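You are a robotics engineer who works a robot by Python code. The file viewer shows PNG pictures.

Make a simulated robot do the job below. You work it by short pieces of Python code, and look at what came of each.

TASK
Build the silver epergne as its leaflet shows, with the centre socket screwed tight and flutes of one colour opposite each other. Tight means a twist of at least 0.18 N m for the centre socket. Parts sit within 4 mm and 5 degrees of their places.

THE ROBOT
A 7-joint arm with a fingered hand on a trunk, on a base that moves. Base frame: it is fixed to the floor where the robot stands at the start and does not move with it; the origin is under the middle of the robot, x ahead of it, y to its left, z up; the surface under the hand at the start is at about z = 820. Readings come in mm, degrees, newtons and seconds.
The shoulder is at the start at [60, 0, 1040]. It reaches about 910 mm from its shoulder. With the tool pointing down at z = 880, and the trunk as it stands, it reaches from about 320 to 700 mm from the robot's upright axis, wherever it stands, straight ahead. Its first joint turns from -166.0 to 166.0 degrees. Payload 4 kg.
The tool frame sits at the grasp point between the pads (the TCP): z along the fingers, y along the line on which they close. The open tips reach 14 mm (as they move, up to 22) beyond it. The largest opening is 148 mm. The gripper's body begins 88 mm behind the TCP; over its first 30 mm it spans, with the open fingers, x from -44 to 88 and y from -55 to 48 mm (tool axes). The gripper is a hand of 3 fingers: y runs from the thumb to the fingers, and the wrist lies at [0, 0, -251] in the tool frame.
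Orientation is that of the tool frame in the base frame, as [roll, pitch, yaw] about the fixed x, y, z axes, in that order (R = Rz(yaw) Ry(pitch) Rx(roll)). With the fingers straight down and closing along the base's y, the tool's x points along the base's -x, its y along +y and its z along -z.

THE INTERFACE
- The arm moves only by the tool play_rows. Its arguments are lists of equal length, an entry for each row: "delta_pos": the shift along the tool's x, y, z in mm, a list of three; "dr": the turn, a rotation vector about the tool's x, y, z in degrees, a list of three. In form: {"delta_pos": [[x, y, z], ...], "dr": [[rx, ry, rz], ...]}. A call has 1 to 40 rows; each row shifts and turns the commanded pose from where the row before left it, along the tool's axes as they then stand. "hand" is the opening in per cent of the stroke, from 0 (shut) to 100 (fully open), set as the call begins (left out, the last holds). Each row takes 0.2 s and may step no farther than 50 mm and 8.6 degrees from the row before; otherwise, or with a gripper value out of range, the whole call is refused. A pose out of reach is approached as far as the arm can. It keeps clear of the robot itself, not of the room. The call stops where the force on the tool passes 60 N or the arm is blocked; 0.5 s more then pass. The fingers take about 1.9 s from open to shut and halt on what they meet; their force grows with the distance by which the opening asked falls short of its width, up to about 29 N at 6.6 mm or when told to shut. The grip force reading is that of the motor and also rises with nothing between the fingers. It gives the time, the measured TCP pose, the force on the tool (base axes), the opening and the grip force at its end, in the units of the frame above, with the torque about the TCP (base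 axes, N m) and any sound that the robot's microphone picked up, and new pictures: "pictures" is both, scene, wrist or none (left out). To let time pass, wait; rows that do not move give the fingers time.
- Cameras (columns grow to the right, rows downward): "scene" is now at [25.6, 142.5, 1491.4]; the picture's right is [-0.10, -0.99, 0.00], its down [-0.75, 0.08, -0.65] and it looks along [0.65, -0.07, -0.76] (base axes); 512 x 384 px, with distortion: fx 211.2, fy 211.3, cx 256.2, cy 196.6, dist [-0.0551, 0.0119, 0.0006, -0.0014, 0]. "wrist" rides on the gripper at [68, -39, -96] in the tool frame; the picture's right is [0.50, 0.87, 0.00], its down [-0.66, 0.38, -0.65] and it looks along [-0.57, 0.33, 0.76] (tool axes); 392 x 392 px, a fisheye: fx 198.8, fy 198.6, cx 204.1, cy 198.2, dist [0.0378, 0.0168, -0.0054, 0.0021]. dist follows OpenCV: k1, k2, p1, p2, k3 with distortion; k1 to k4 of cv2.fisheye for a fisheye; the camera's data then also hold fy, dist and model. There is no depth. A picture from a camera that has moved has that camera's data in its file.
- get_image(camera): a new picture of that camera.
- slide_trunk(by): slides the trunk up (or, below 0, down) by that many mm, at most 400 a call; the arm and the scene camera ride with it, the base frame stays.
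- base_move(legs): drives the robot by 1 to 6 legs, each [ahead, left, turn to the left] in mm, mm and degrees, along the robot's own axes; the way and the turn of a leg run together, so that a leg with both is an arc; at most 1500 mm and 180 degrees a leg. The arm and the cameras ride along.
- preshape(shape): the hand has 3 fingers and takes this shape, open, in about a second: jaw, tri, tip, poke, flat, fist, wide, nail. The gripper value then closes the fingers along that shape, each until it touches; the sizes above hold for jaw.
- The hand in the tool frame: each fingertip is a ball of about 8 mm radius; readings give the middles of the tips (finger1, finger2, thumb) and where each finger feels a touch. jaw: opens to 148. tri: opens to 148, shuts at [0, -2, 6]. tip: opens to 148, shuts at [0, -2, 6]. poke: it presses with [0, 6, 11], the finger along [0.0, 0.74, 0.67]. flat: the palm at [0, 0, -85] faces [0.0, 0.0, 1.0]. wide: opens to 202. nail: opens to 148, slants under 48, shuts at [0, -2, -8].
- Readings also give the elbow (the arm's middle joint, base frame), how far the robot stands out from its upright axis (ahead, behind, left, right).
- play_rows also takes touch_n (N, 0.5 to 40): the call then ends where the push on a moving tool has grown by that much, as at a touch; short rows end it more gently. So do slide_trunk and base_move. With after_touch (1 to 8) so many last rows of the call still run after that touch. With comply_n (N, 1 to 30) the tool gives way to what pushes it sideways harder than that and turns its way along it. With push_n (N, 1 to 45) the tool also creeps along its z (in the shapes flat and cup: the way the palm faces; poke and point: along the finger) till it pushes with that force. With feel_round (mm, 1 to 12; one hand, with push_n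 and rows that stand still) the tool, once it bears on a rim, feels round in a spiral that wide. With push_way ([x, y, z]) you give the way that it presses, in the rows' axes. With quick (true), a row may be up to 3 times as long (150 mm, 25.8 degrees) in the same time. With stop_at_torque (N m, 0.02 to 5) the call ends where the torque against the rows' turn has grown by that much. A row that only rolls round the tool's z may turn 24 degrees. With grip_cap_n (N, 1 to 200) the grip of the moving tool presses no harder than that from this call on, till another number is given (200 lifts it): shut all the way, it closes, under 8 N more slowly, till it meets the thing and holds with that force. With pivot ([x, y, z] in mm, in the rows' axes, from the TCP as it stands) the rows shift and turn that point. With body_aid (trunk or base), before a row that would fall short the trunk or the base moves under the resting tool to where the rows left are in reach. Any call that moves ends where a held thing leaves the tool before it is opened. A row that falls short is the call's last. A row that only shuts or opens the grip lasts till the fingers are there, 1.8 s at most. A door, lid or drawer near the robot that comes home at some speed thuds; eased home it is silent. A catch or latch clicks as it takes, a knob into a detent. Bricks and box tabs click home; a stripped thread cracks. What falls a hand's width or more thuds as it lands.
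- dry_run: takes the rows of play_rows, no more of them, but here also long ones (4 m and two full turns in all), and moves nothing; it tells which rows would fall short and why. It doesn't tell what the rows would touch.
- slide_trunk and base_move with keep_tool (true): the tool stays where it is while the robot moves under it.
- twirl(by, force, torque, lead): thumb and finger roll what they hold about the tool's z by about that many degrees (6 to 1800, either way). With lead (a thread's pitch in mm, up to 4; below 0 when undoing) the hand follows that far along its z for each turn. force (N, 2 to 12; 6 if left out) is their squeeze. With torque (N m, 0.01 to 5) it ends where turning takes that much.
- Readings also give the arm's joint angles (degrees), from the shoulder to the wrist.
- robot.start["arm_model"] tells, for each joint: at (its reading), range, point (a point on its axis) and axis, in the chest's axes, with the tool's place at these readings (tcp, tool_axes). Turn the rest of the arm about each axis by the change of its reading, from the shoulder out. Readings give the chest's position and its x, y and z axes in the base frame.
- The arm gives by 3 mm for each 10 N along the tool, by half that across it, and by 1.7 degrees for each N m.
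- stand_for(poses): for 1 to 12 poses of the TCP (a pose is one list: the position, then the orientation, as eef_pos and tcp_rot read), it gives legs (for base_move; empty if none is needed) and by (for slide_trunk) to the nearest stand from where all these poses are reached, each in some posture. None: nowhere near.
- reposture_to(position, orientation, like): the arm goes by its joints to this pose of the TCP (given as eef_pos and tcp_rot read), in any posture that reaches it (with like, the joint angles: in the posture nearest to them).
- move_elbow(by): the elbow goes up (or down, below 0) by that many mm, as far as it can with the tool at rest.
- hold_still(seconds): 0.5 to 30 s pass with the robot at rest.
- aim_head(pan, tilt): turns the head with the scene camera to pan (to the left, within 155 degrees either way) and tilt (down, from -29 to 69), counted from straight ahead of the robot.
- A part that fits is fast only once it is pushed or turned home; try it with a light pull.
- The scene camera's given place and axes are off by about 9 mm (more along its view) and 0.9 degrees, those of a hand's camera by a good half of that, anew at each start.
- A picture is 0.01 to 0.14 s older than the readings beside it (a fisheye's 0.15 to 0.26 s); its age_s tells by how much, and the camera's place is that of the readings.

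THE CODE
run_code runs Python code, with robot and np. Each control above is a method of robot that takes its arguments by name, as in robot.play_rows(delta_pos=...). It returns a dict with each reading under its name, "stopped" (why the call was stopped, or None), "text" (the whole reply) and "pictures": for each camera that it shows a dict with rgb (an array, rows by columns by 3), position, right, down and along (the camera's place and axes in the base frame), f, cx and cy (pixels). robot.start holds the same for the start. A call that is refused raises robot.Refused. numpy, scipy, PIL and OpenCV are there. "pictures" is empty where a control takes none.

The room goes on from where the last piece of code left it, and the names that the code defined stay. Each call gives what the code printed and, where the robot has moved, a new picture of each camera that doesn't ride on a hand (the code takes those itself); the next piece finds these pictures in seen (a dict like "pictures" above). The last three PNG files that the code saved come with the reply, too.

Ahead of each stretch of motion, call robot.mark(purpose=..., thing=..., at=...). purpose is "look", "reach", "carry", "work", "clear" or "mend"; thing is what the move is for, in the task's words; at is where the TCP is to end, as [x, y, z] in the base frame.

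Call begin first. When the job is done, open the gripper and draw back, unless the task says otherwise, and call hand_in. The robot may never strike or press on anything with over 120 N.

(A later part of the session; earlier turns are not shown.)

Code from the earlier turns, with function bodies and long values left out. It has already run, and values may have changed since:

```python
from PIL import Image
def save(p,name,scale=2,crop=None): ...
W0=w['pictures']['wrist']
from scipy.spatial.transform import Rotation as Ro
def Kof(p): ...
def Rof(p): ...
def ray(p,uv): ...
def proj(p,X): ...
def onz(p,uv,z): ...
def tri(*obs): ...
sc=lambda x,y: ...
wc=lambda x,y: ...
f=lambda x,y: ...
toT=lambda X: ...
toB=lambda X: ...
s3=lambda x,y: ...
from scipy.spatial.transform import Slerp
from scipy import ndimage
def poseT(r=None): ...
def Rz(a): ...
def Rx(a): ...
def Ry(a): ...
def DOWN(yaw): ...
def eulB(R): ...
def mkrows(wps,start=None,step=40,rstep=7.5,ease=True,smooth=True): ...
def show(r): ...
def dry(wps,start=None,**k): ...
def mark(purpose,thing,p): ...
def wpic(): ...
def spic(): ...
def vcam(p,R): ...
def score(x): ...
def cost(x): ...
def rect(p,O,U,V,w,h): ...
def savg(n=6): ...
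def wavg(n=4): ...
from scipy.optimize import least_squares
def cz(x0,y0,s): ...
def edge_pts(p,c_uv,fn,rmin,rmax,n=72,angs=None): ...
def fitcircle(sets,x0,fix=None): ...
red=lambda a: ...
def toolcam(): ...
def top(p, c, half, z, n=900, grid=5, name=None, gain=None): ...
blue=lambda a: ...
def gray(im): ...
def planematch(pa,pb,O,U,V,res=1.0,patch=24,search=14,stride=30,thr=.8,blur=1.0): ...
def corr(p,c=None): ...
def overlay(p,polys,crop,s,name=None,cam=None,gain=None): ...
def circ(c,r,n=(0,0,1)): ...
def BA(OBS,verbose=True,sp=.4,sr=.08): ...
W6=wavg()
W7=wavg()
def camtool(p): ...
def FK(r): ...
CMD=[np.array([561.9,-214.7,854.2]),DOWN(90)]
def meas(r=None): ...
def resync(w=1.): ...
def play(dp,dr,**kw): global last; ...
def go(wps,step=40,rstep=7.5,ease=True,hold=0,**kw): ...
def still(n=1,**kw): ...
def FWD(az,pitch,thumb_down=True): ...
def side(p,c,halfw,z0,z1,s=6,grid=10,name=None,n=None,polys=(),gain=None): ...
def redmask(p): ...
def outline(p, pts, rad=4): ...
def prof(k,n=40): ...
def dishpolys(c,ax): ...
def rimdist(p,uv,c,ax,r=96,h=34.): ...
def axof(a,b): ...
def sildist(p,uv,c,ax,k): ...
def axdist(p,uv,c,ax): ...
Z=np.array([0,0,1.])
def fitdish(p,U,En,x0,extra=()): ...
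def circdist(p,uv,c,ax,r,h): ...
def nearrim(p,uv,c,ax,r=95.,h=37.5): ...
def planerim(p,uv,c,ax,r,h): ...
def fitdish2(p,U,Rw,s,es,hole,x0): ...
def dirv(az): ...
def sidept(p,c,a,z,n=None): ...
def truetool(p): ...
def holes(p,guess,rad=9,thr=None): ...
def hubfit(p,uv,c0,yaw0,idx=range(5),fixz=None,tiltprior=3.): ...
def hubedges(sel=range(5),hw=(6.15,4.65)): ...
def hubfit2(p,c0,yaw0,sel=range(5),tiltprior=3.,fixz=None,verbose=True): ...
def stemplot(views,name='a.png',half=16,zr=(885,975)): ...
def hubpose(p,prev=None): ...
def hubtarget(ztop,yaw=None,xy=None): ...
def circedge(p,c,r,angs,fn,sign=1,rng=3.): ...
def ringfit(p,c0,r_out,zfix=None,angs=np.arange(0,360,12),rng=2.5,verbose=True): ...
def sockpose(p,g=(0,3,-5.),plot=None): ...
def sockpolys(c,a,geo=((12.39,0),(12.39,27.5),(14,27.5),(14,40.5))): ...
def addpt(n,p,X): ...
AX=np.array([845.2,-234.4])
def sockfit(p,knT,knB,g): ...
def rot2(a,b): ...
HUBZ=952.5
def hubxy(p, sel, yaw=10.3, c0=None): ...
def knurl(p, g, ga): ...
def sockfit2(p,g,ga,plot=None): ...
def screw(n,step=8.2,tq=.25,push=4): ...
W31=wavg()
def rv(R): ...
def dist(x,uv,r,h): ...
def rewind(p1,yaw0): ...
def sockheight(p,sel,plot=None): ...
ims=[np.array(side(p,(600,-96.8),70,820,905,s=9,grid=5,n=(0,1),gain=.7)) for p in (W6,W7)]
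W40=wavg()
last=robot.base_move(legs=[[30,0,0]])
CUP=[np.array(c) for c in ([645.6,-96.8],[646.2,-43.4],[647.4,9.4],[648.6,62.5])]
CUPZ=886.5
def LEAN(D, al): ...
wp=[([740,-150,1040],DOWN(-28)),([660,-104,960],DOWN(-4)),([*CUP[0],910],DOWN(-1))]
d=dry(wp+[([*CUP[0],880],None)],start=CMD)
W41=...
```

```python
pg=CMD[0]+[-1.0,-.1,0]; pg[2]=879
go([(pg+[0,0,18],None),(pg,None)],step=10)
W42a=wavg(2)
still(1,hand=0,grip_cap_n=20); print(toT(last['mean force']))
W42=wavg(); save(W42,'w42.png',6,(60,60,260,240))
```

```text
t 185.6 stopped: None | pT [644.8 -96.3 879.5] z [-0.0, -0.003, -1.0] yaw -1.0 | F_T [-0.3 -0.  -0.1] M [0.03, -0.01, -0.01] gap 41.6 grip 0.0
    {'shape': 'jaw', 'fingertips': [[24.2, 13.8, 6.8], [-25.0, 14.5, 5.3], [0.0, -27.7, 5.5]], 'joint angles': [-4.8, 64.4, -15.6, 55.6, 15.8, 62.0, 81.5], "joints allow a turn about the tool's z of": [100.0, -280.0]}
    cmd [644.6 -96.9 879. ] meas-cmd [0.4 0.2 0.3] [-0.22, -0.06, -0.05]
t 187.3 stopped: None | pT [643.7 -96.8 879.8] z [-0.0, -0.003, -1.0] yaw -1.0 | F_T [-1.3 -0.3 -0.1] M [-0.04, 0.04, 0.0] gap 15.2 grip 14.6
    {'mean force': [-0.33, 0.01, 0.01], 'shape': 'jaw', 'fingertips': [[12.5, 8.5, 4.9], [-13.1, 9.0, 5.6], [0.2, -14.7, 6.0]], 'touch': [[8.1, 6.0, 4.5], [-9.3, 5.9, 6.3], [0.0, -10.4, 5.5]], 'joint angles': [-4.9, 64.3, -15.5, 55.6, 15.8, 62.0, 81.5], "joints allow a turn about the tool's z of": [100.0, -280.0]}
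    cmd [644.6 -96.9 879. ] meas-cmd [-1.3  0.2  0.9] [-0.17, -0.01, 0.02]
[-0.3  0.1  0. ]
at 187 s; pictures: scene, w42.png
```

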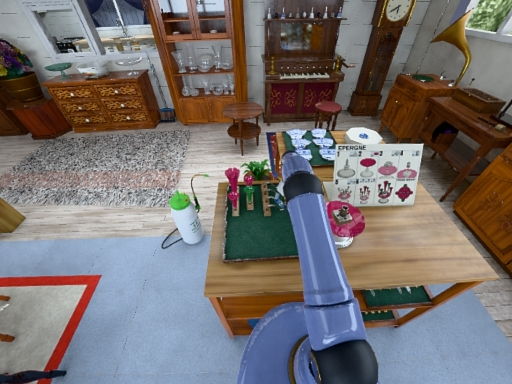

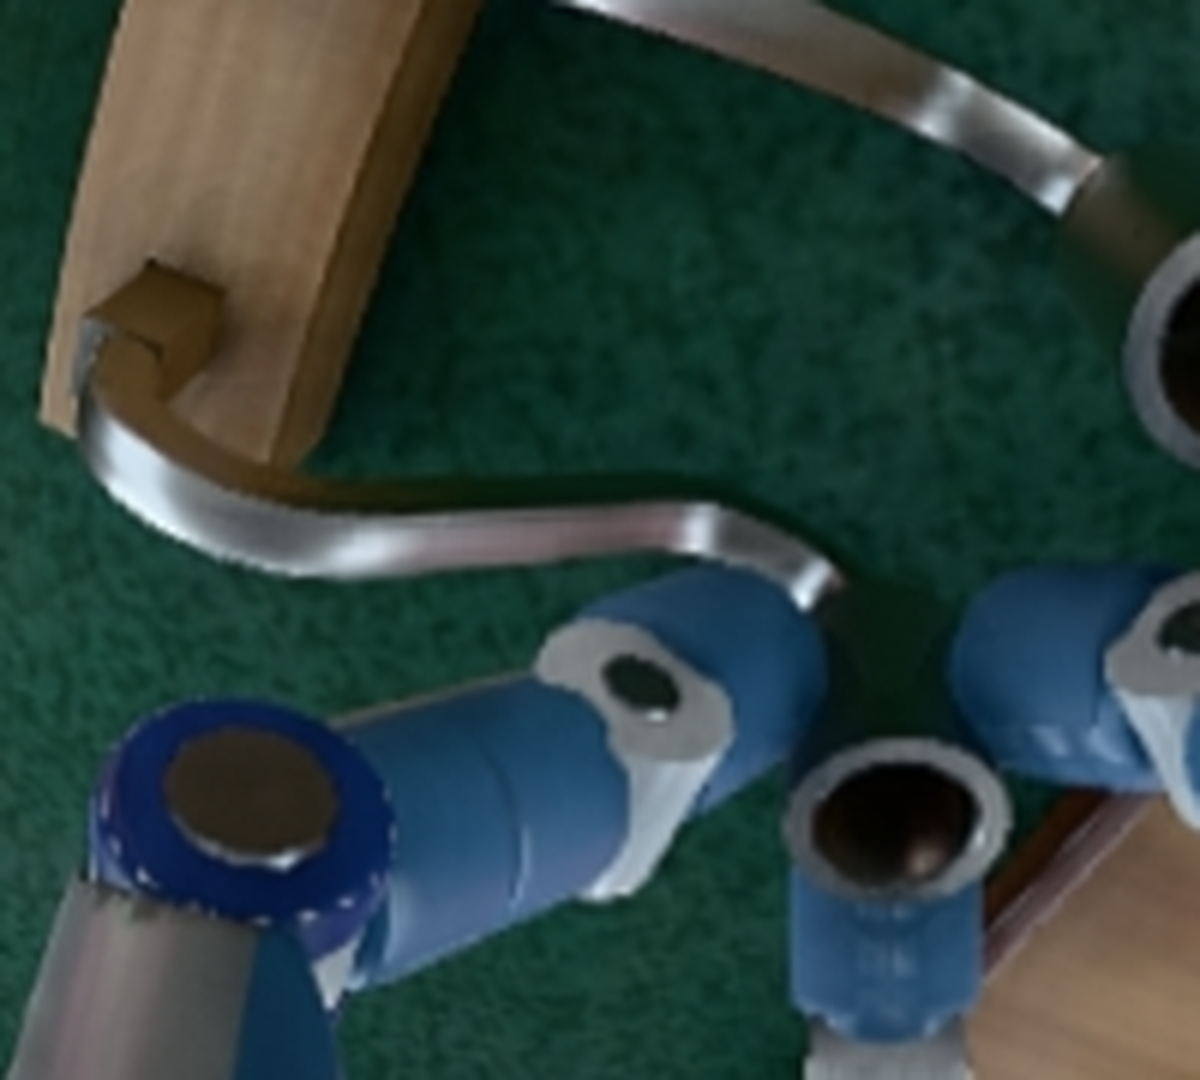

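```python
mark('carry','branch 1',[826,-126,985])
go([(CMD[0]+[0,0,42],None)],step=6,touch_n=4,hold=3); print(toT(last.get('mean force',[0,0,0])))
W43=wavg(); save(W43,'w43.png',6,(60,60,260,240)); save(W43,'a.png',16,(60,80,125,145))
```

```text
t 189.9 stopped: None | pT [642.7 -96.9 921.7] z [0.002, -0.004, -1.0] yaw -1.0 | F_T [ 0.4  0.5 -0.6] M [0.0, -0.02, -0.01] gap 15.4 grip 20.2
    {'mean force': [-0.02, -0.14, -0.87], 'shape': 'jaw', 'fingertips': [[12.9, 6.3, 4.4], [-13.1, 9.0, 5.6], [0.2, -14.7, 6.0]], 'touch': [[8.3, 5.3, 4.7], [-8.8, 5.8, 6.4], [-1.0, -10.1, 5.5]], 'joint angles': [-5.1, 60.8, -16.1, 55.1, 15.2, 66.0, 81.8], "joints allow a turn about the tool's z of": [100.0, -280.0]}
    cmd [644.6 -96.9 921. ] meas-cmd [-1.3  0.2  0.2] [-0.18, -0.12, 0.02]
[-0.1 -0.1 -0.9]
at 190 s; pictures: scene, w43.png, a.png
```

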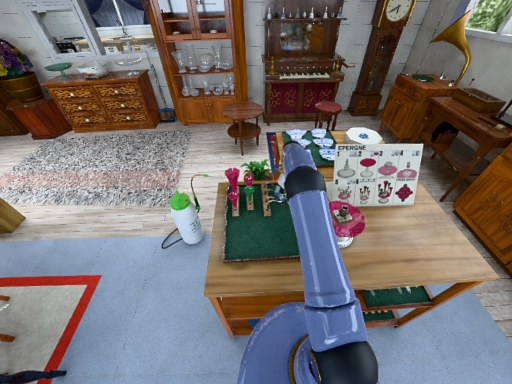

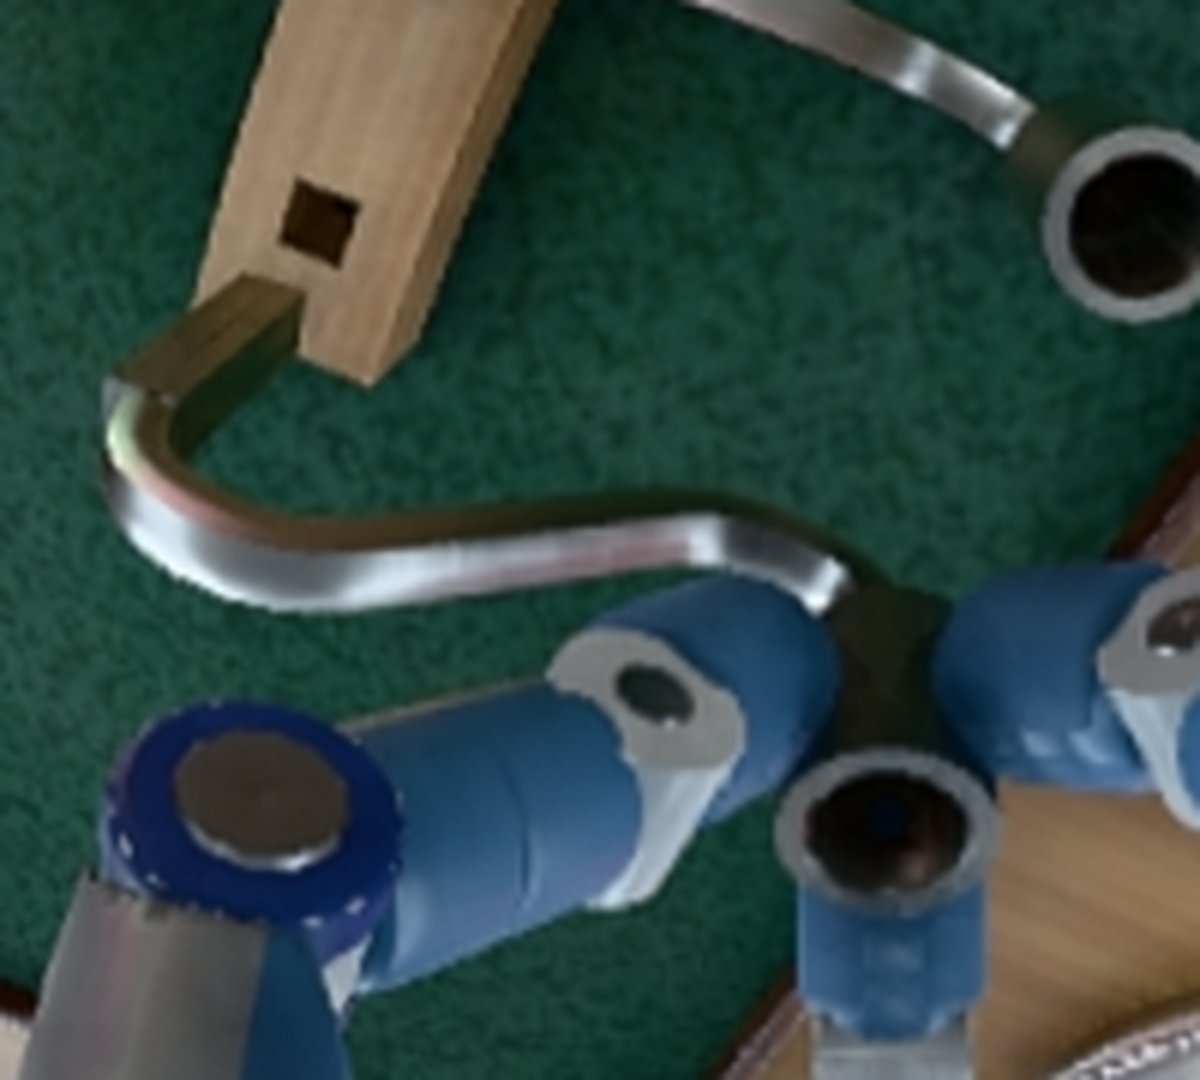

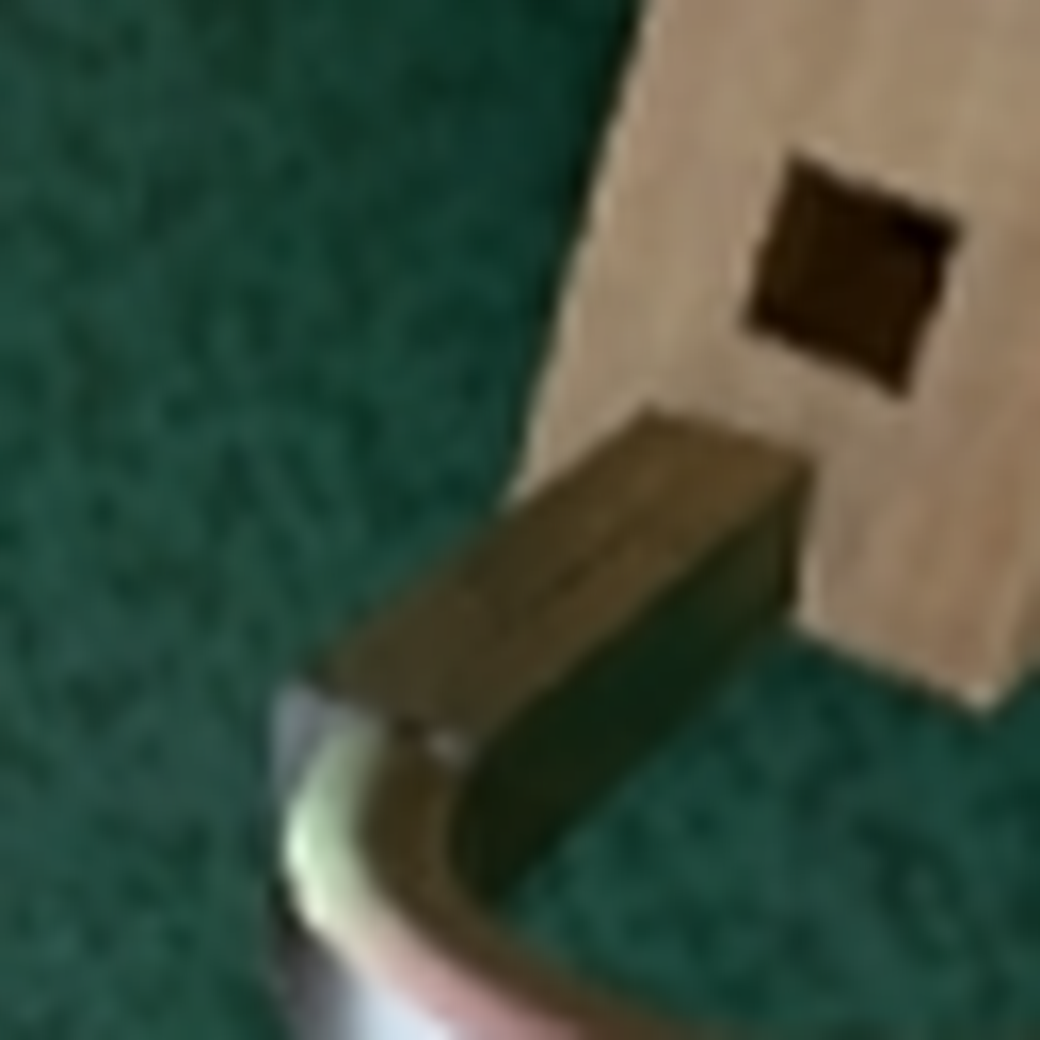

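```python
def zoomgrid(p,crop,s=16,gain=.7):
    a=(255*(p['rgb']/255.)**gain).astype(np.uint8); im=Image.fromarray(a).crop(crop); return im.resize((im.width*s,im.height*s),Image.LANCZOS)
Image.fromarray(np.hstack([np.array(zoomgrid(W41,(85,82,125,132))),np.array(zoomgrid(W42a,(65,92,105,142)))])).save('a.png')
# rack hole, seen empty
z16=cz(60,80,16)
hc=[z16(*q) for q in [(793,148),(963,226),(903,400),(740,322)]]
for z in (850,852,854): print(z,toT(onz(corr(W43),hc,z)).tolist())
for p in (W41,W42a,W42,W43): print(truetool(p)[0])
```

```text
850 [[552.4216895895454, -92.06423952428662, 850.0], [562.5351305884117, -92.59809372738276, 850.0], [562.3260755228075, -102.79287099411077, 850.0], [552.3275515742735, -102.10795522468567, 850.0]]
852 [[553.1174938066356, -91.3661699873075, 852.0], [563.1055543827301, -91.89340578370205, 852.0], [562.8990910574161, -101.96179426901445, 852.0], [553.0245228584533, -101.28536967769017, 852.0]]
854 [[553.8132980237257, -90.66810045032835, 854.0], [563.6759781770486, -91.18871784002137, 854.0], [563.4721065920246, -101.13071754391812, 854.0], [553.7214941426332, -100.46278413069469, 854.0]]
[646.7 -98.4 910.6]
[646.7 -97.8 881.2]
[643.9 -98.3 880.4]
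[644.3 -97.5 921.4]
at 190 s; pictures: a.png
```

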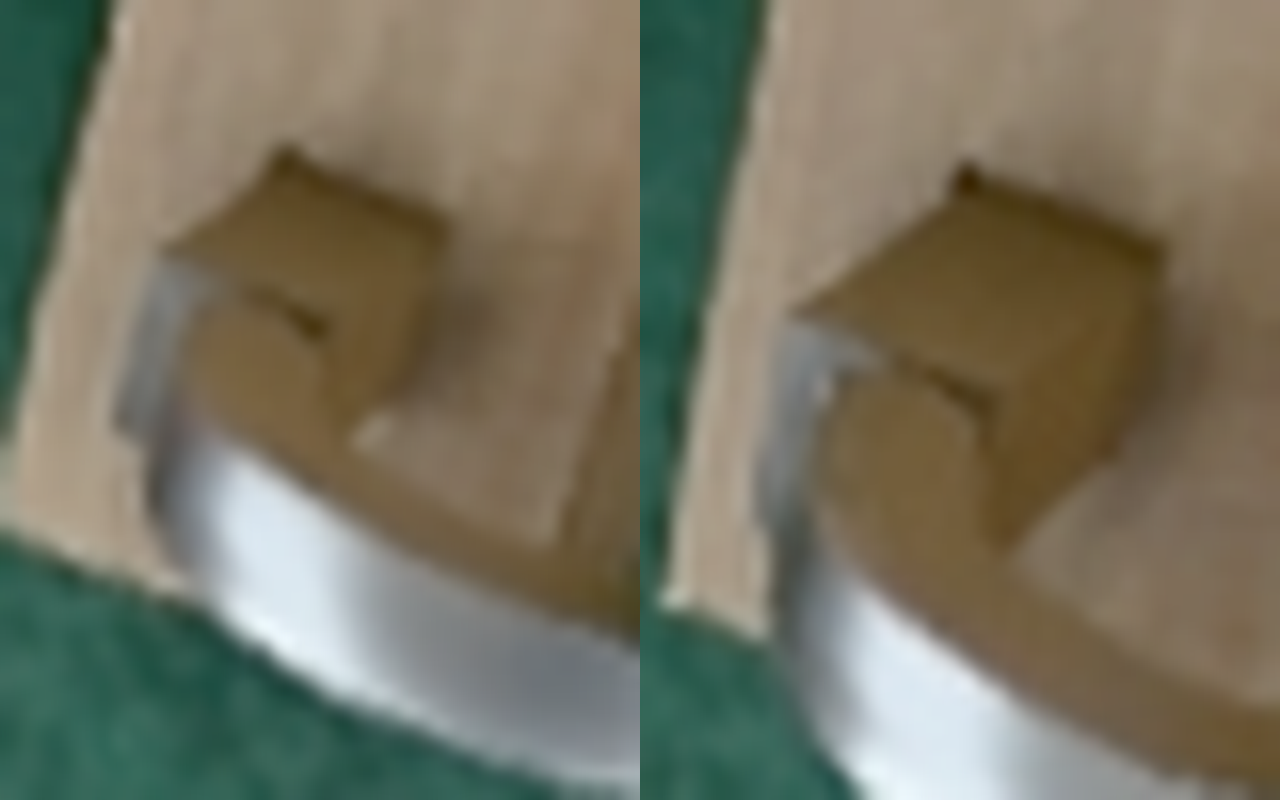

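```python
def colgrad(p,uv):
    im=p['rgb'].astype(float); im=255*(im/255)**.7
    v=np.stack([ndimage.map_coordinates(im[...,k],[uv[...,1],uv[...,0]],order=3) for k in range(3)],-1)
    return np.linalg.norm(ndimage.gaussian_filter1d(v,4,order=1,axis=-2,mode='nearest'),axis=-1)
def snap(p,q,n,rng,sig=None):
    ts=np.arange(-rng,rng+.01,.1); uv=q[:,None]+n[:,None]*ts[None,:,None]; g=colgrad(p,uv)
    w=g*np.exp(-.5*(ts/(sig or rng))**2); i=w.argmax(1); k=np.arange(len(q))
    return uv[k,i],g[k,i]*((i>0)&(i<len(ts)-1))
def tproj(X): return proj(TC,X)
TC=toolcam()
def onplane(uv,o,n):
    d=ray(TC,uv).reshape(-1,3); t=((o-TC['position'])@n)/(d@n); return TC['position']+d*t[:,None]
def ringtool(p,c,a,ro=10.3,ri=7.35):
    # cup ring centre in the tool frame, axis a known
    for it in range(3):
        obs=[]
        for r_ in (ro,ri):
            Q=circ(c,r_,a)[:-1:2]; q=tproj(Q); n=tproj(c+(Q-c)*1.05)-q; n/=np.linalg.norm(n,axis=1)[:,None]; e,g=snap(p,q,n,[3,1.8,1.2][it]); obs.append(e[g>.3*np.median(g)])
        o=least_squares(lambda x:np.r_[np.linalg.norm(onplane(obs[0],x,a)-x,axis=1)-ro,np.linalg.norm(onplane(obs[1],x,a)-x,axis=1)-ri],c,loss='cauchy',f_scale=.2); c=o.x
    return c
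aT=np.array([0,0,-1.])
for p,g in ((W41,[0,-1,24]),(W42a,[0,0,-7]),(W42,[0,1,-7]),(W43,[0,.5,-7])): print(ringtool(p,np.array(g,float),aT))
save(W42a,'a.png',6,(60,60,260,240))
```

```text
[ 0.7 -1.6 22.4]
[ 0.7  0.5 -7.1]
[ 1.4  0.6 -8.9]
[-0.4  0.6 -8.2]
at 190 s; pictures: a.png
```

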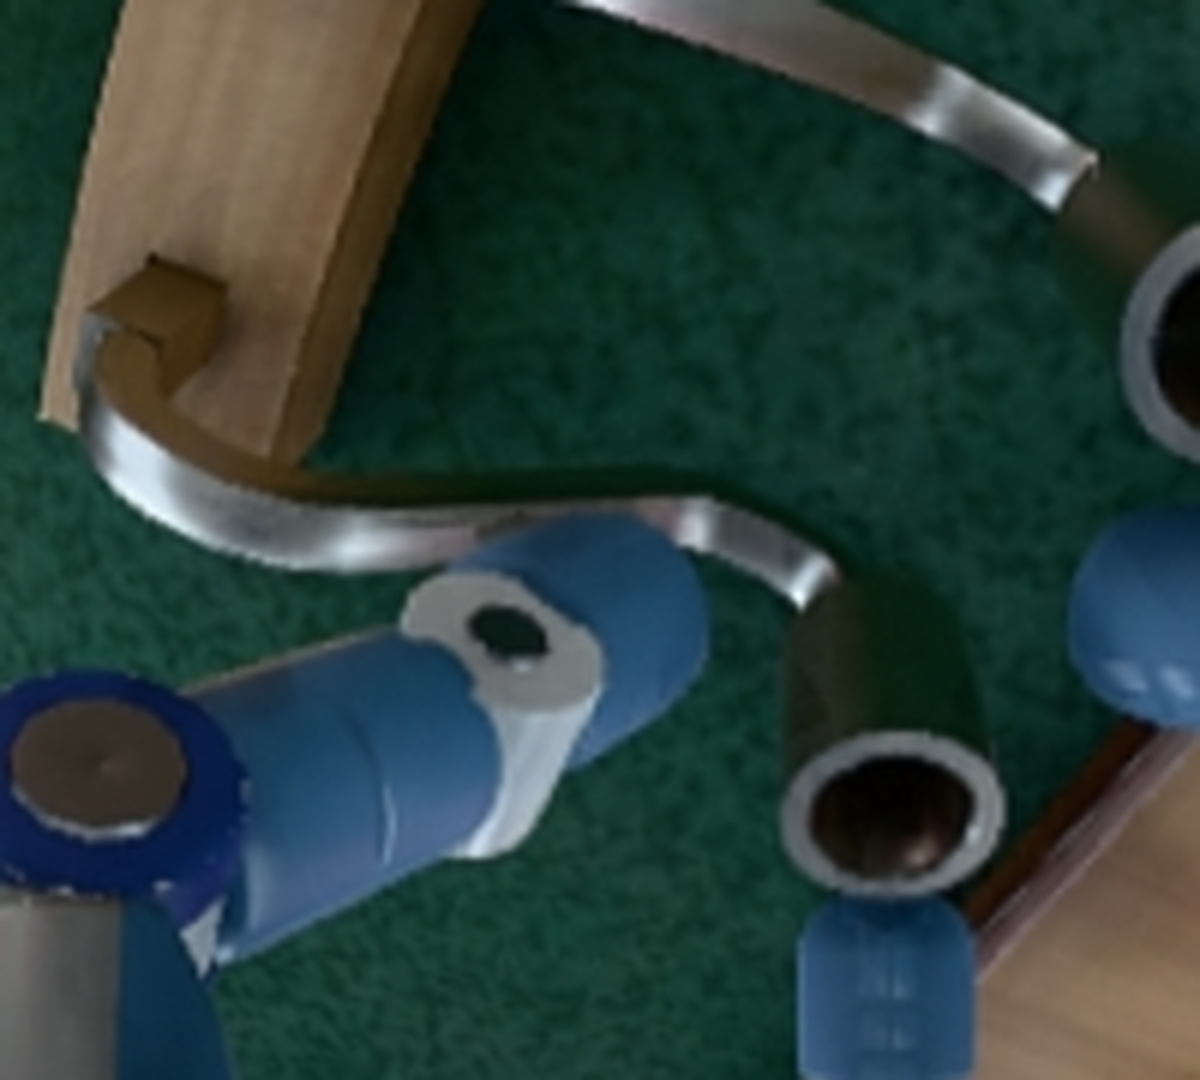

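```python
z6=cz(60,60,6)
CUPM=np.array([88,0,34.5]); SH=4.5
CORN={'A':[-SH,SH,16.5],'B':[SH,SH,16.5],'C':[-SH,-SH,16.5]}
def framefrom(cup,peg,up):
    X=cup-peg; X-=up*(X@up); L=np.linalg.norm(X); X/=L; R=np.c_[X,np.cross(up,X),up]; print('cup-peg distance',round(L,2)); return R,cup-R@CUPM
cup0=ringtool(W42,np.array([0,1,-7.]),aT); d_=cup0-TC['position']; cup0=TC['position']+d_*(-7.6-TC['position'][2])/d_[2]
hh=onplane([z6(152,259),z6(226,290)],np.array([0,0,26.9]),aT); print(cup0,hh)
peg0=hh.mean(0)+[-5,0,0]
Ra,ta=framefrom(cup0,peg0,aT); print(np.round(Ra,3),ta)
def snapcurve(p,pts,rng=1.2):
    q=np.array(pts,float); t=np.gradient(q,axis=0); t/=np.linalg.norm(t,axis=1)[:,None]; return snap(p,q,t[:,::-1]*[1,-1],rng)[0]
low=snapcurve(W42,[z6(*q) for q in [(85,440),(100,475),(130,510),(170,535),(220,560),(270,573),(320,578),(380,577),(450,572),(520,564),(590,557),(660,552),(700,555),(735,568)]])
upp=snapcurve(W42,[z6(*q) for q in [(400,513),(480,512),(560,508),(640,505),(700,503),(745,515),(790,537)]])
def toModel(uv,R,t,Y): return (onplane(uv,t+R[:,1]*Y,R[:,1])-t)@R
EDG=[toModel(low,Ra,ta,-3.0),toModel(upp,Ra,ta,2.6)]; print(EDG[0].T,EDG[1].T)
for k,uv in dict(A=z6(86,313),B=z6(165,346),C=z6(73,385)).items(): print(k,(onplane([uv],ta+aT*16.5,aT)-ta)@Ra)
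```

```text
[ 0.5  1.2 -7.6] [[  4.9 -90.   26.9]
 [  4.8 -80.8  26.9]]
cup-peg distance 86.59
[[ 0.  1.  0.]
 [ 1. -0.  0.]
 [ 0.  0. -1.]] [ -0.1 -86.8  26.9]
[[ 4.9  8.8 13.7 18.3 23.5 27.9 31.8 36.4 41.8 47.5 53.7 60.6 65.2 69.6]
 [-3.  -3.  -3.  -3.  -3.  -3.  -3.  -3.  -3.  -3.  -3.  -3.  -3.  -3. ]
 [23.5 28.4 31.2 32.2 32.7 31.6 29.4 25.8 20.4 14.4  7.3 -0.2 -3.1 -3.9]] [[36.1 42.1 48.9 56.2 62.5 67.9 73.7]
 [ 2.6  2.6  2.6  2.6  2.6  2.6  2.6]
 [23.8 17.5 10.7  2.6 -3.7 -5.9 -5.9]]
A [[-1.2  5.2 16.5]]
B [[ 7.7  5.1 16.5]]
C [[-1.3 -2.7 16.5]]
at 190 s; pictures: none, as the robot has not moved
```

```python
Ra=Ra@Ry(2.3); ta=peg0+Ra[:,0]*0.6; CUPM=(cup0-ta)@Ra; print('cup in model',CUPM)
EDG=[toModel(low,Ra,ta,-3.0),toModel(upp,Ra,ta,2.6)]
cc={k:((onplane([uv],ta+Ra[:,2]*15.5,Ra[:,2])-ta)@Ra)[0] for k,uv in dict(A=z6(86,313),B=z6(165,346),C=z6(73,385)).items()}; print(cc)
CORN={'A':cc['A'],'B':cc['B']}
def armfit(p,R,t,pts={},edges=None,cupz=None,plot=None,crop=(50,70,250,230),L=None,s=6):
    edges=edges or EDG
    for it,rng in enumerate((4,2.5,1.5)):
        obs=[]
        for E_ in edges:
            q=tproj(t+E_@R.T); tt=np.gradient(q,axis=0); tt/=np.linalg.norm(tt,axis=1)[:,None]; n=tt[:,::-1]*[1,-1]; e,g=snap(p,q,n,rng); obs.append((E_,e,n,np.clip(g/np.percentile(g,70),0,1)))
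        for r_ in (10.3,7.35):
            Q=circ(CUPM,r_,Z)[:-1:2]; q=tproj(t+Q@R.T); n=tproj(t+(CUPM+(Q-CUPM)*1.05)@R.T)-q; n/=np.linalg.norm(n,axis=1)[:,None]; e,g=snap(p,q,n,min(rng,2.2)); obs.append((Q,e,n,.6*np.clip(g/np.percentile(g,70),0,1)))
        def pose(x): 
            dR=Ro.from_rotvec(x[3:],degrees=True).as_matrix(); c=t+R@CUPM; return dR@R, c+x[:3]-dR@R@CUPM
        def fun(x):
            R_,t_=pose(x); o=[((tproj(t_+E_@R_.T)-e)*n).sum(1)*w/.35 for E_,e,n,w in obs]
            for k,uv in pts.items(): o.append((tproj(t_+R_@np.array(CORN[k]))-uv)/.25)
            if cupz is not None: o.append([((t_+R_@CUPM)[2]-cupz)/.5])
            return np.concatenate(o+[x[3:]/10])
        o=least_squares(fun,np.zeros(6),loss='cauchy' if it else 'soft_l1'); R,t=pose(o.x)
    print('cup',t+R@CUPM,'peg',t,'pts res',[np.round(tproj(t+R@np.array(CORN[k]))-uv,1).tolist() for k,uv in pts.items()],'rms',np.round(np.sqrt(np.mean(o.fun**2)),2))
    if plot: armplot(p,R,t,plot,crop,edges,s)
    return R,t
PEGL=20
def armplot(p,R,t,name,crop=(50,70,250,230),edges=None,s=6):
    sq=lambda z:np.array([[a,b,z] for a,b in [(-4.4,4.4),(4.4,4.4),(4.4,-4.4),(-4.4,-4.4),(-4.4,4.4)]])
    pl=[(t+E_@R.T,'yellow') for E_ in (edges or EDG)]+[(t+circ(CUPM,r_,Z)@R.T,'yellow') for r_ in(10.3,7.35)]+[(t+sq(z)@R.T,'cyan') for z in (15.5,-PEGL)]
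    overlay(p,pl,crop,s,name,cam=TC,gain=.7)
R43,t43=armfit(W43,Ra,ta,pts=dict(A=z16(283,683),B=z16(478,755)),cupz=-7.9,plot='a.png')
print(np.round(Ro.from_matrix(Ra.T@R43).as_rotvec(degrees=True),1))
for k,uv in dict(A=z16(648,405),B=z16(818,458),D=z16(795,625)).items():
    print(k,[np.round(((onplane([uv],t43-R43[:,2]*L,R43[:,2])-t43)@R43)[0],1).tolist() for L in (14,17,20,23)])
```

```text
cup in model [84.5  0.  37.9]
{'A': array([-4.3,  4.7, 15.5]), 'B': array([ 4.5,  4.4, 15.5]), 'C': array([-4.3, -3.2, 15.5])}
cup [-0.4  0.7 -7.9] peg [ -7.5 -82.5  32.1] pts res [[0.1, -0.3], [0.1, -0.4]] rms 0.45
[ 2.6 -3.6  5.7]
A [[-3.7, 6.1, -14.0], [-5.0, 4.7, -17.0], [-6.4, 3.3, -20.0], [-7.7, 1.9, -23.0]]
B [[5.1, 6.2, -14.0], [3.9, 4.7, -17.0], [2.8, 3.3, -20.0], [1.6, 1.9, -23.0]]
D [[5.4, -2.3, -14.0], [4.2, -3.9, -17.0], [3.1, -5.5, -20.0], [1.9, -7.1, -23.0]]
at 190 s; pictures: a.png
```

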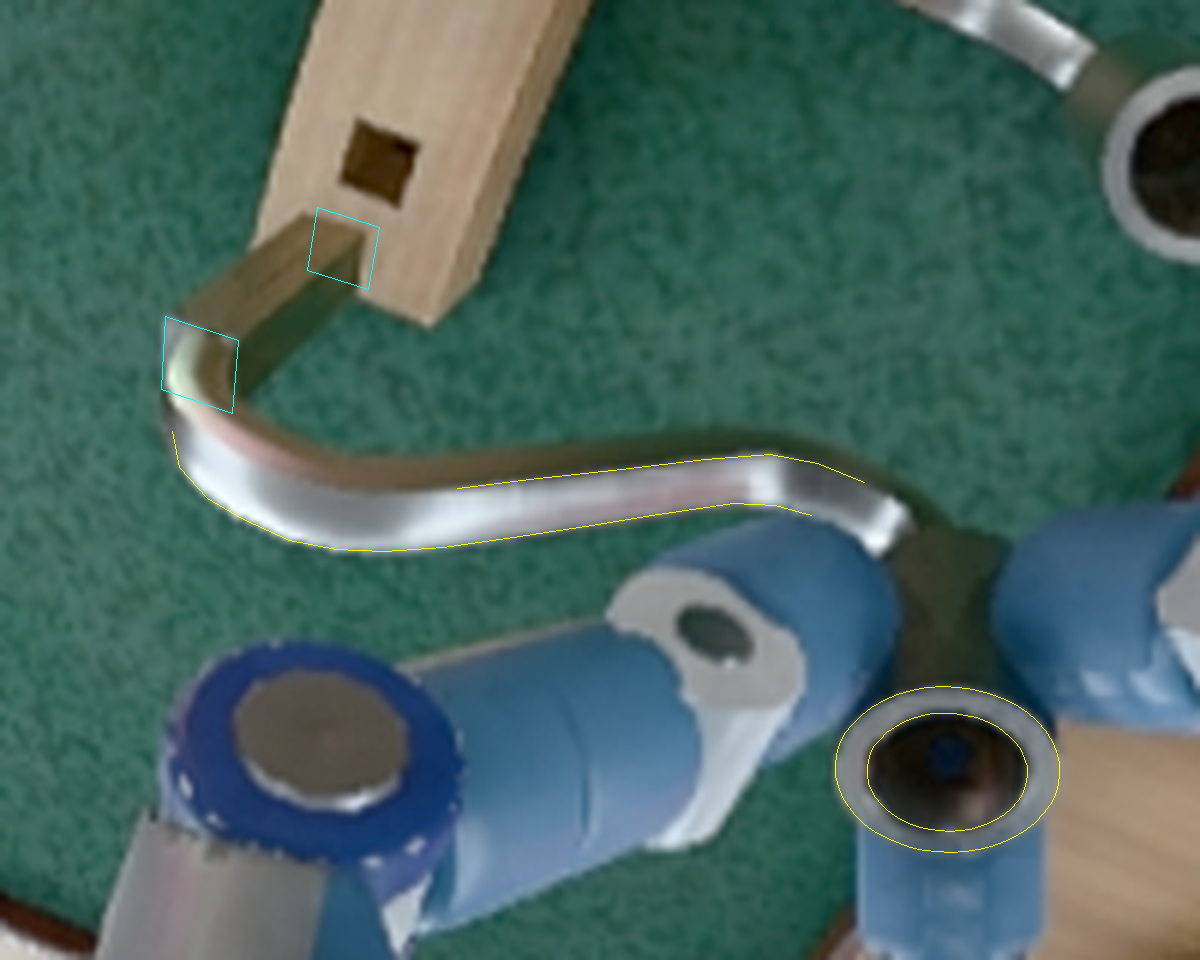

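```python
np.set_printoptions(precision=3,suppress=True)
print(R43,t43,Ra,ta)
```

```text
[[ 0.105  0.993 -0.048]
 [ 0.994 -0.106 -0.02 ]
 [-0.025 -0.045 -0.999]] [ -7.513 -82.534  32.139] [[ 0.007  1.     0.   ]
 [ 0.999 -0.007  0.04 ]
 [ 0.04   0.    -0.999]] [ -0.132 -84.832  26.924]
at 190 s; pictures: none, as the robot has not moved
```

```python
S=savg(); W=wavg(); save(S,'s.png',2); save(W,'w.png',2); armplot(W,R43,t43,'a.png')
```

```text
at 190 s; pictures: s.png, w.png, a.png
```

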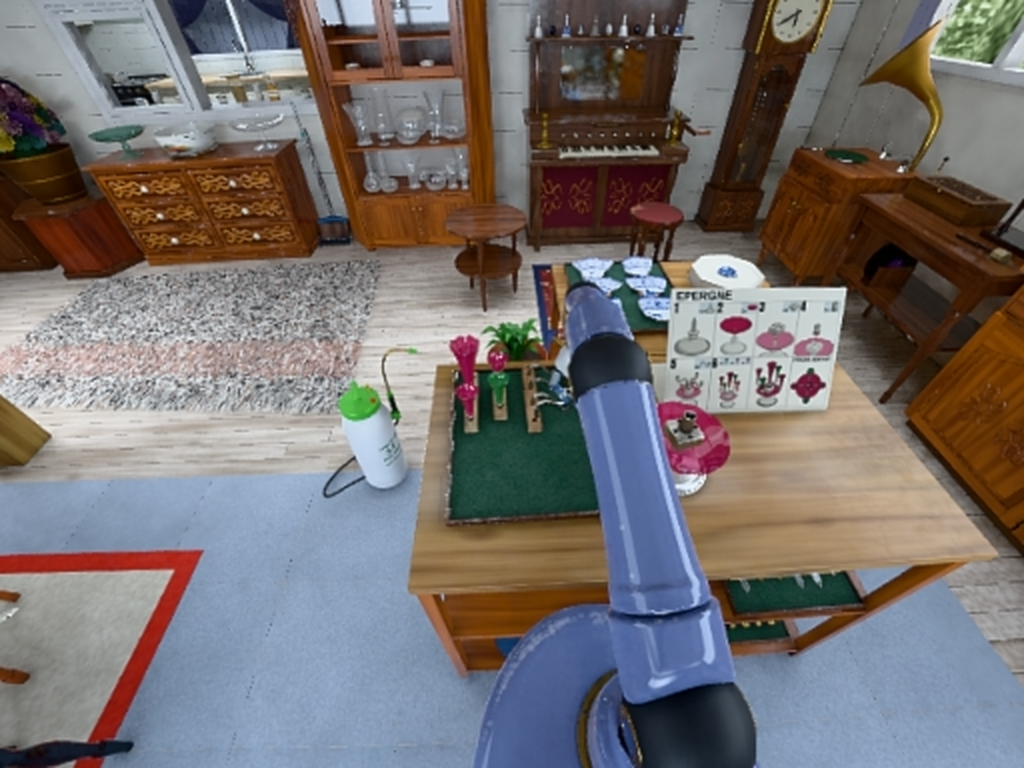

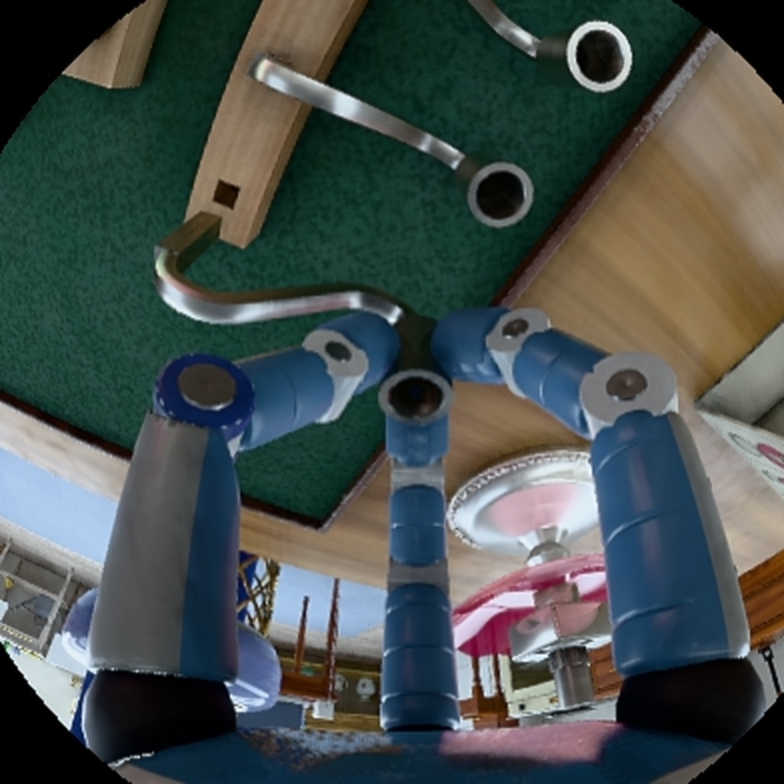

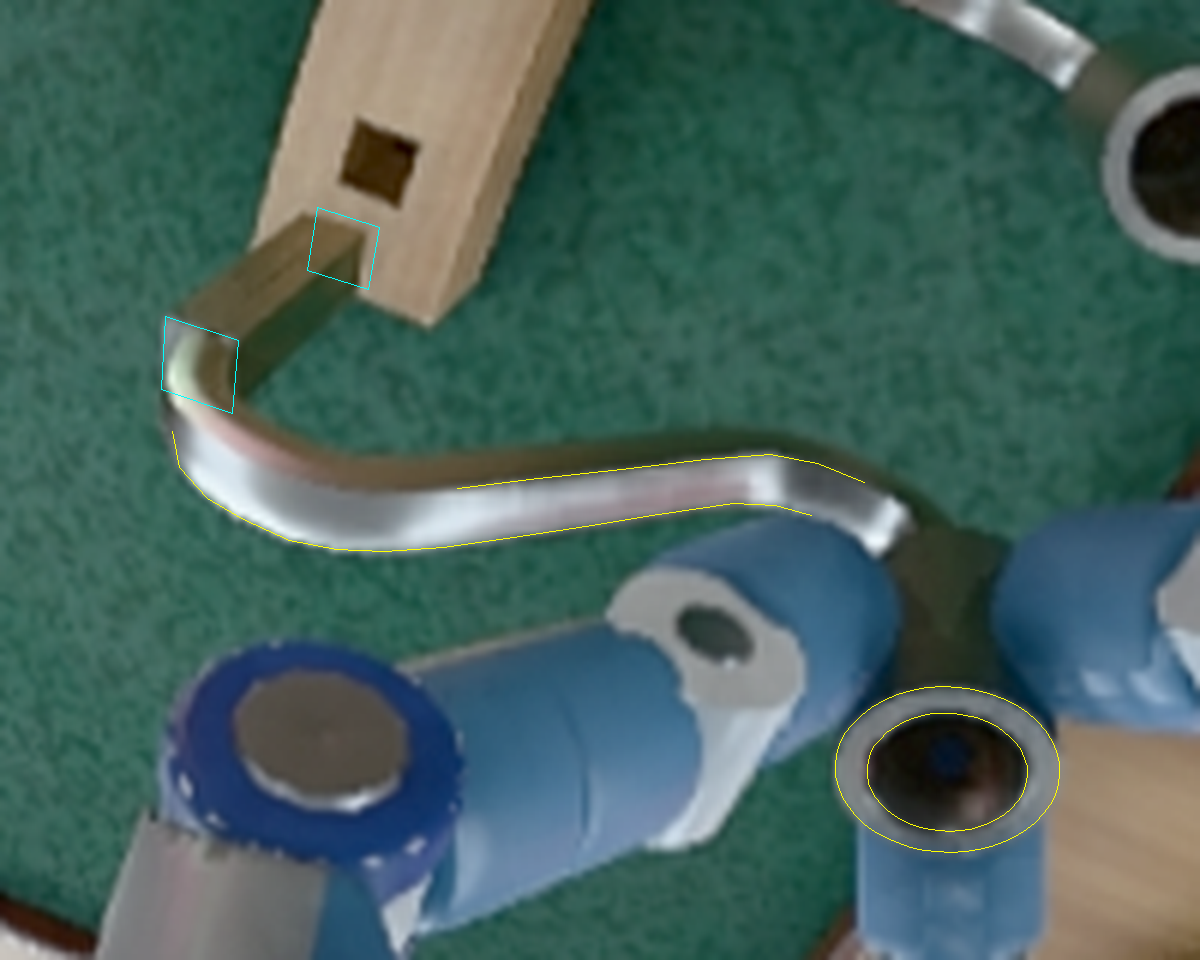

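```python
PEGL=17
CORN.update({'a':np.array([-4.5,4.6,-17.]),'b':np.array([4.3,4.5,-17.]),'d':np.array([4.3,-4.2,-17.])})
R43,t43=armfit(W,R43,t43,pts={'a':cz(50,70,6)(303,213) if callable(cz(50,70,6)) else None,'b':cz(50,70,6)(362,232),'d':cz(50,70,6)(357,288)},plot='a.png')
print(R43,t43)
HYAW=9.4
def hole(D,z=None): return np.r_[np.array(AX)+22*dirv(D),HUBZ if z is None else z]
def handfor(R,t,D,O):
    Rt=Rz(D)@R.T; return O-Rt@t,Rt
def bez(P,n=8):
    P=[np.array(p,float) for p in P]; out=[]
    for s in np.linspace(0,1,n+1)[1:]:
        Q=P
        while len(Q)>1: Q=[a*(1-s)+b*s for a,b in zip(Q[:-1],Q[1:])]
        out.append(Q[0])
    return out
def curve(P,R0,R1,n=10,a=0.,b=1.,via=None):
    pts=bez(P,n); sl=Slerp([0,1],Ro.from_matrix(np.array([R0,R1]))) if via is None else Slerp([0,.5,1],Ro.from_matrix(np.array([R0,via,R1])))
    return [(p,sl(np.clip(((i+1)/n-a)/(b-a),0,1)).as_matrix()) for i,p in enumerate(pts)]
pE,RE=handfor(R43,t43,99.4,hole(99.4,HUBZ+17+10)); print(pE,RE)
wp=curve([CMD[0],CMD[0]+[10,0,100],pE+[-70,30,25],pE+[-3,18,6]],CMD[1],RE,10,0.05,1.)+[(pE,RE)]
for p,R in wp:
    tip=p+R@(t43+R43@[0,0,-17]); print(np.round(p),np.round(tip),round(np.linalg.norm(tip[:2]-AX)))
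d=dry(wp,start=CMD)
```

```text
cup [-0.741  0.883 -7.483] peg [ -7.289 -82.681  32.016] pts res [[0.3, -0.3], [0.9, 0.1], [-0.2, 1.1]] rms 0.76
[[ 0.099  0.994 -0.047]
 [ 0.995 -0.099 -0.014]
 [-0.019 -0.046 -0.999]] [ -7.289 -82.681  32.016]
[ 827.479 -130.31  1009.951] [[-0.997 -0.064  0.048]
 [-0.065  0.998 -0.011]
 [-0.047 -0.014 -0.999]]
[650. -97. 948.] [ 569. -109.  899.] 304
[661. -97. 971.] [ 583. -124.  922.] 285
[675. -98. 989.] [ 603. -138.  940.] 261
[ 693.  -99. 1003.] [ 629. -151.  954.] 232
[ 713. -100. 1013.] [ 659. -163.  964.] 199
[ 735. -102. 1020.] [ 693. -173.  971.] 164
[ 758. -104. 1023.] [ 729. -181.  974.] 128
[ 781. -106. 1023.] [ 766. -188.  975.] 92
[ 803. -109. 1021.] [ 803. -192.  973.] 60
[ 824. -112. 1016.] [ 839. -195.  968.] 40
[ 827. -130. 1010.] [ 842. -213.  962.] 22
15 rows: every row is in reach
fingertips at the last pose, as now bent (base frame): [[813.0, 133.0, 1005.0], [837.0, 144.0, 1005.0], [833.0, 118.0, 1005.0]]
at 190 s; pictures: scene, a.png
```

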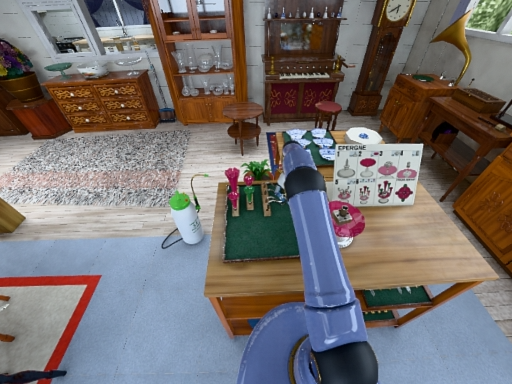

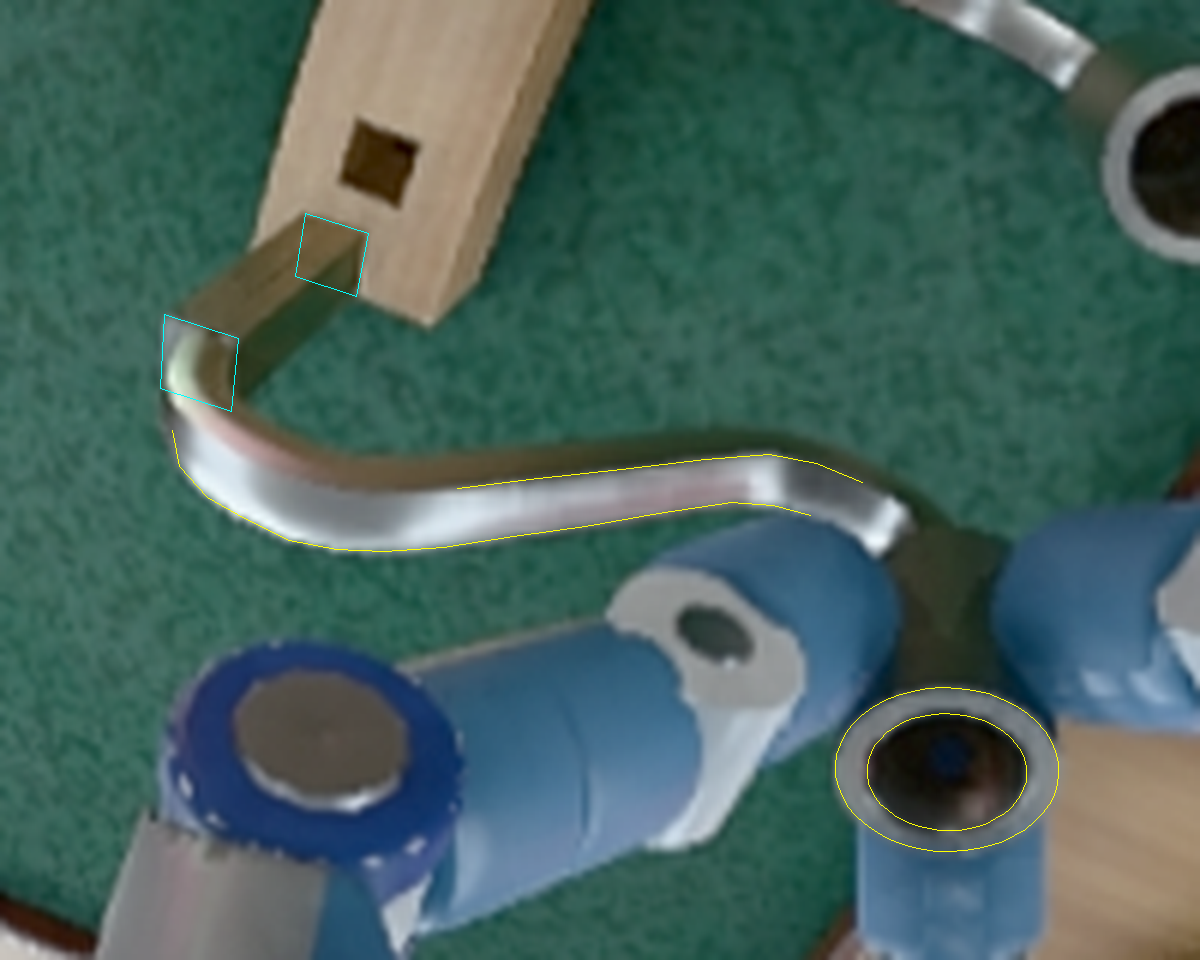

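```python
mark('carry','branch 1 to the far hole of the hub',pE-[0,0,27])
wp[-1]=(pE+np.r_[dirv(99.4),0]*1.5,RE)
go(wp,step=24,rstep=6,hold=2,pictures='none')
W44=wavg(); save(W44,'w.png',2); armplot(W44,R43,t43,'a.png')
```

```text
t 194.3 stopped: None | pT [ 826.07  -128.667 1010.4  ] z [0.053, -0.011, -0.999] yaw 93.6 | F_T [ 0.   0.  -0.7] M [0.02, 0.04, 0.03] gap 15.5 grip 20.0
    {'mean force': [-0.35, -0.03, -1.22], 'shape': 'jaw', 'fingertips': [[12.0, 6.5, 4.5], [-13.7, 7.7, 5.6], [0.4, -14.3, 5.5]], 'touch': [[7.4, 5.9, 4.0], [-9.8, 4.4, 5.6], [-2.3, -9.4, 5.4]], 'joint angles': [17.4, 54.5, -2.0, 49.6, -1.4, 75.6, -21.7], "joints allow a turn about the tool's z of": [210.0, -160.0]}
    cmd [ 827.234 -128.83  1009.951] meas-cmd [-0.983 -0.099  0.251] [0.02, -0.23, -0.13]
at 194 s; pictures: scene, w.png, a.png
```

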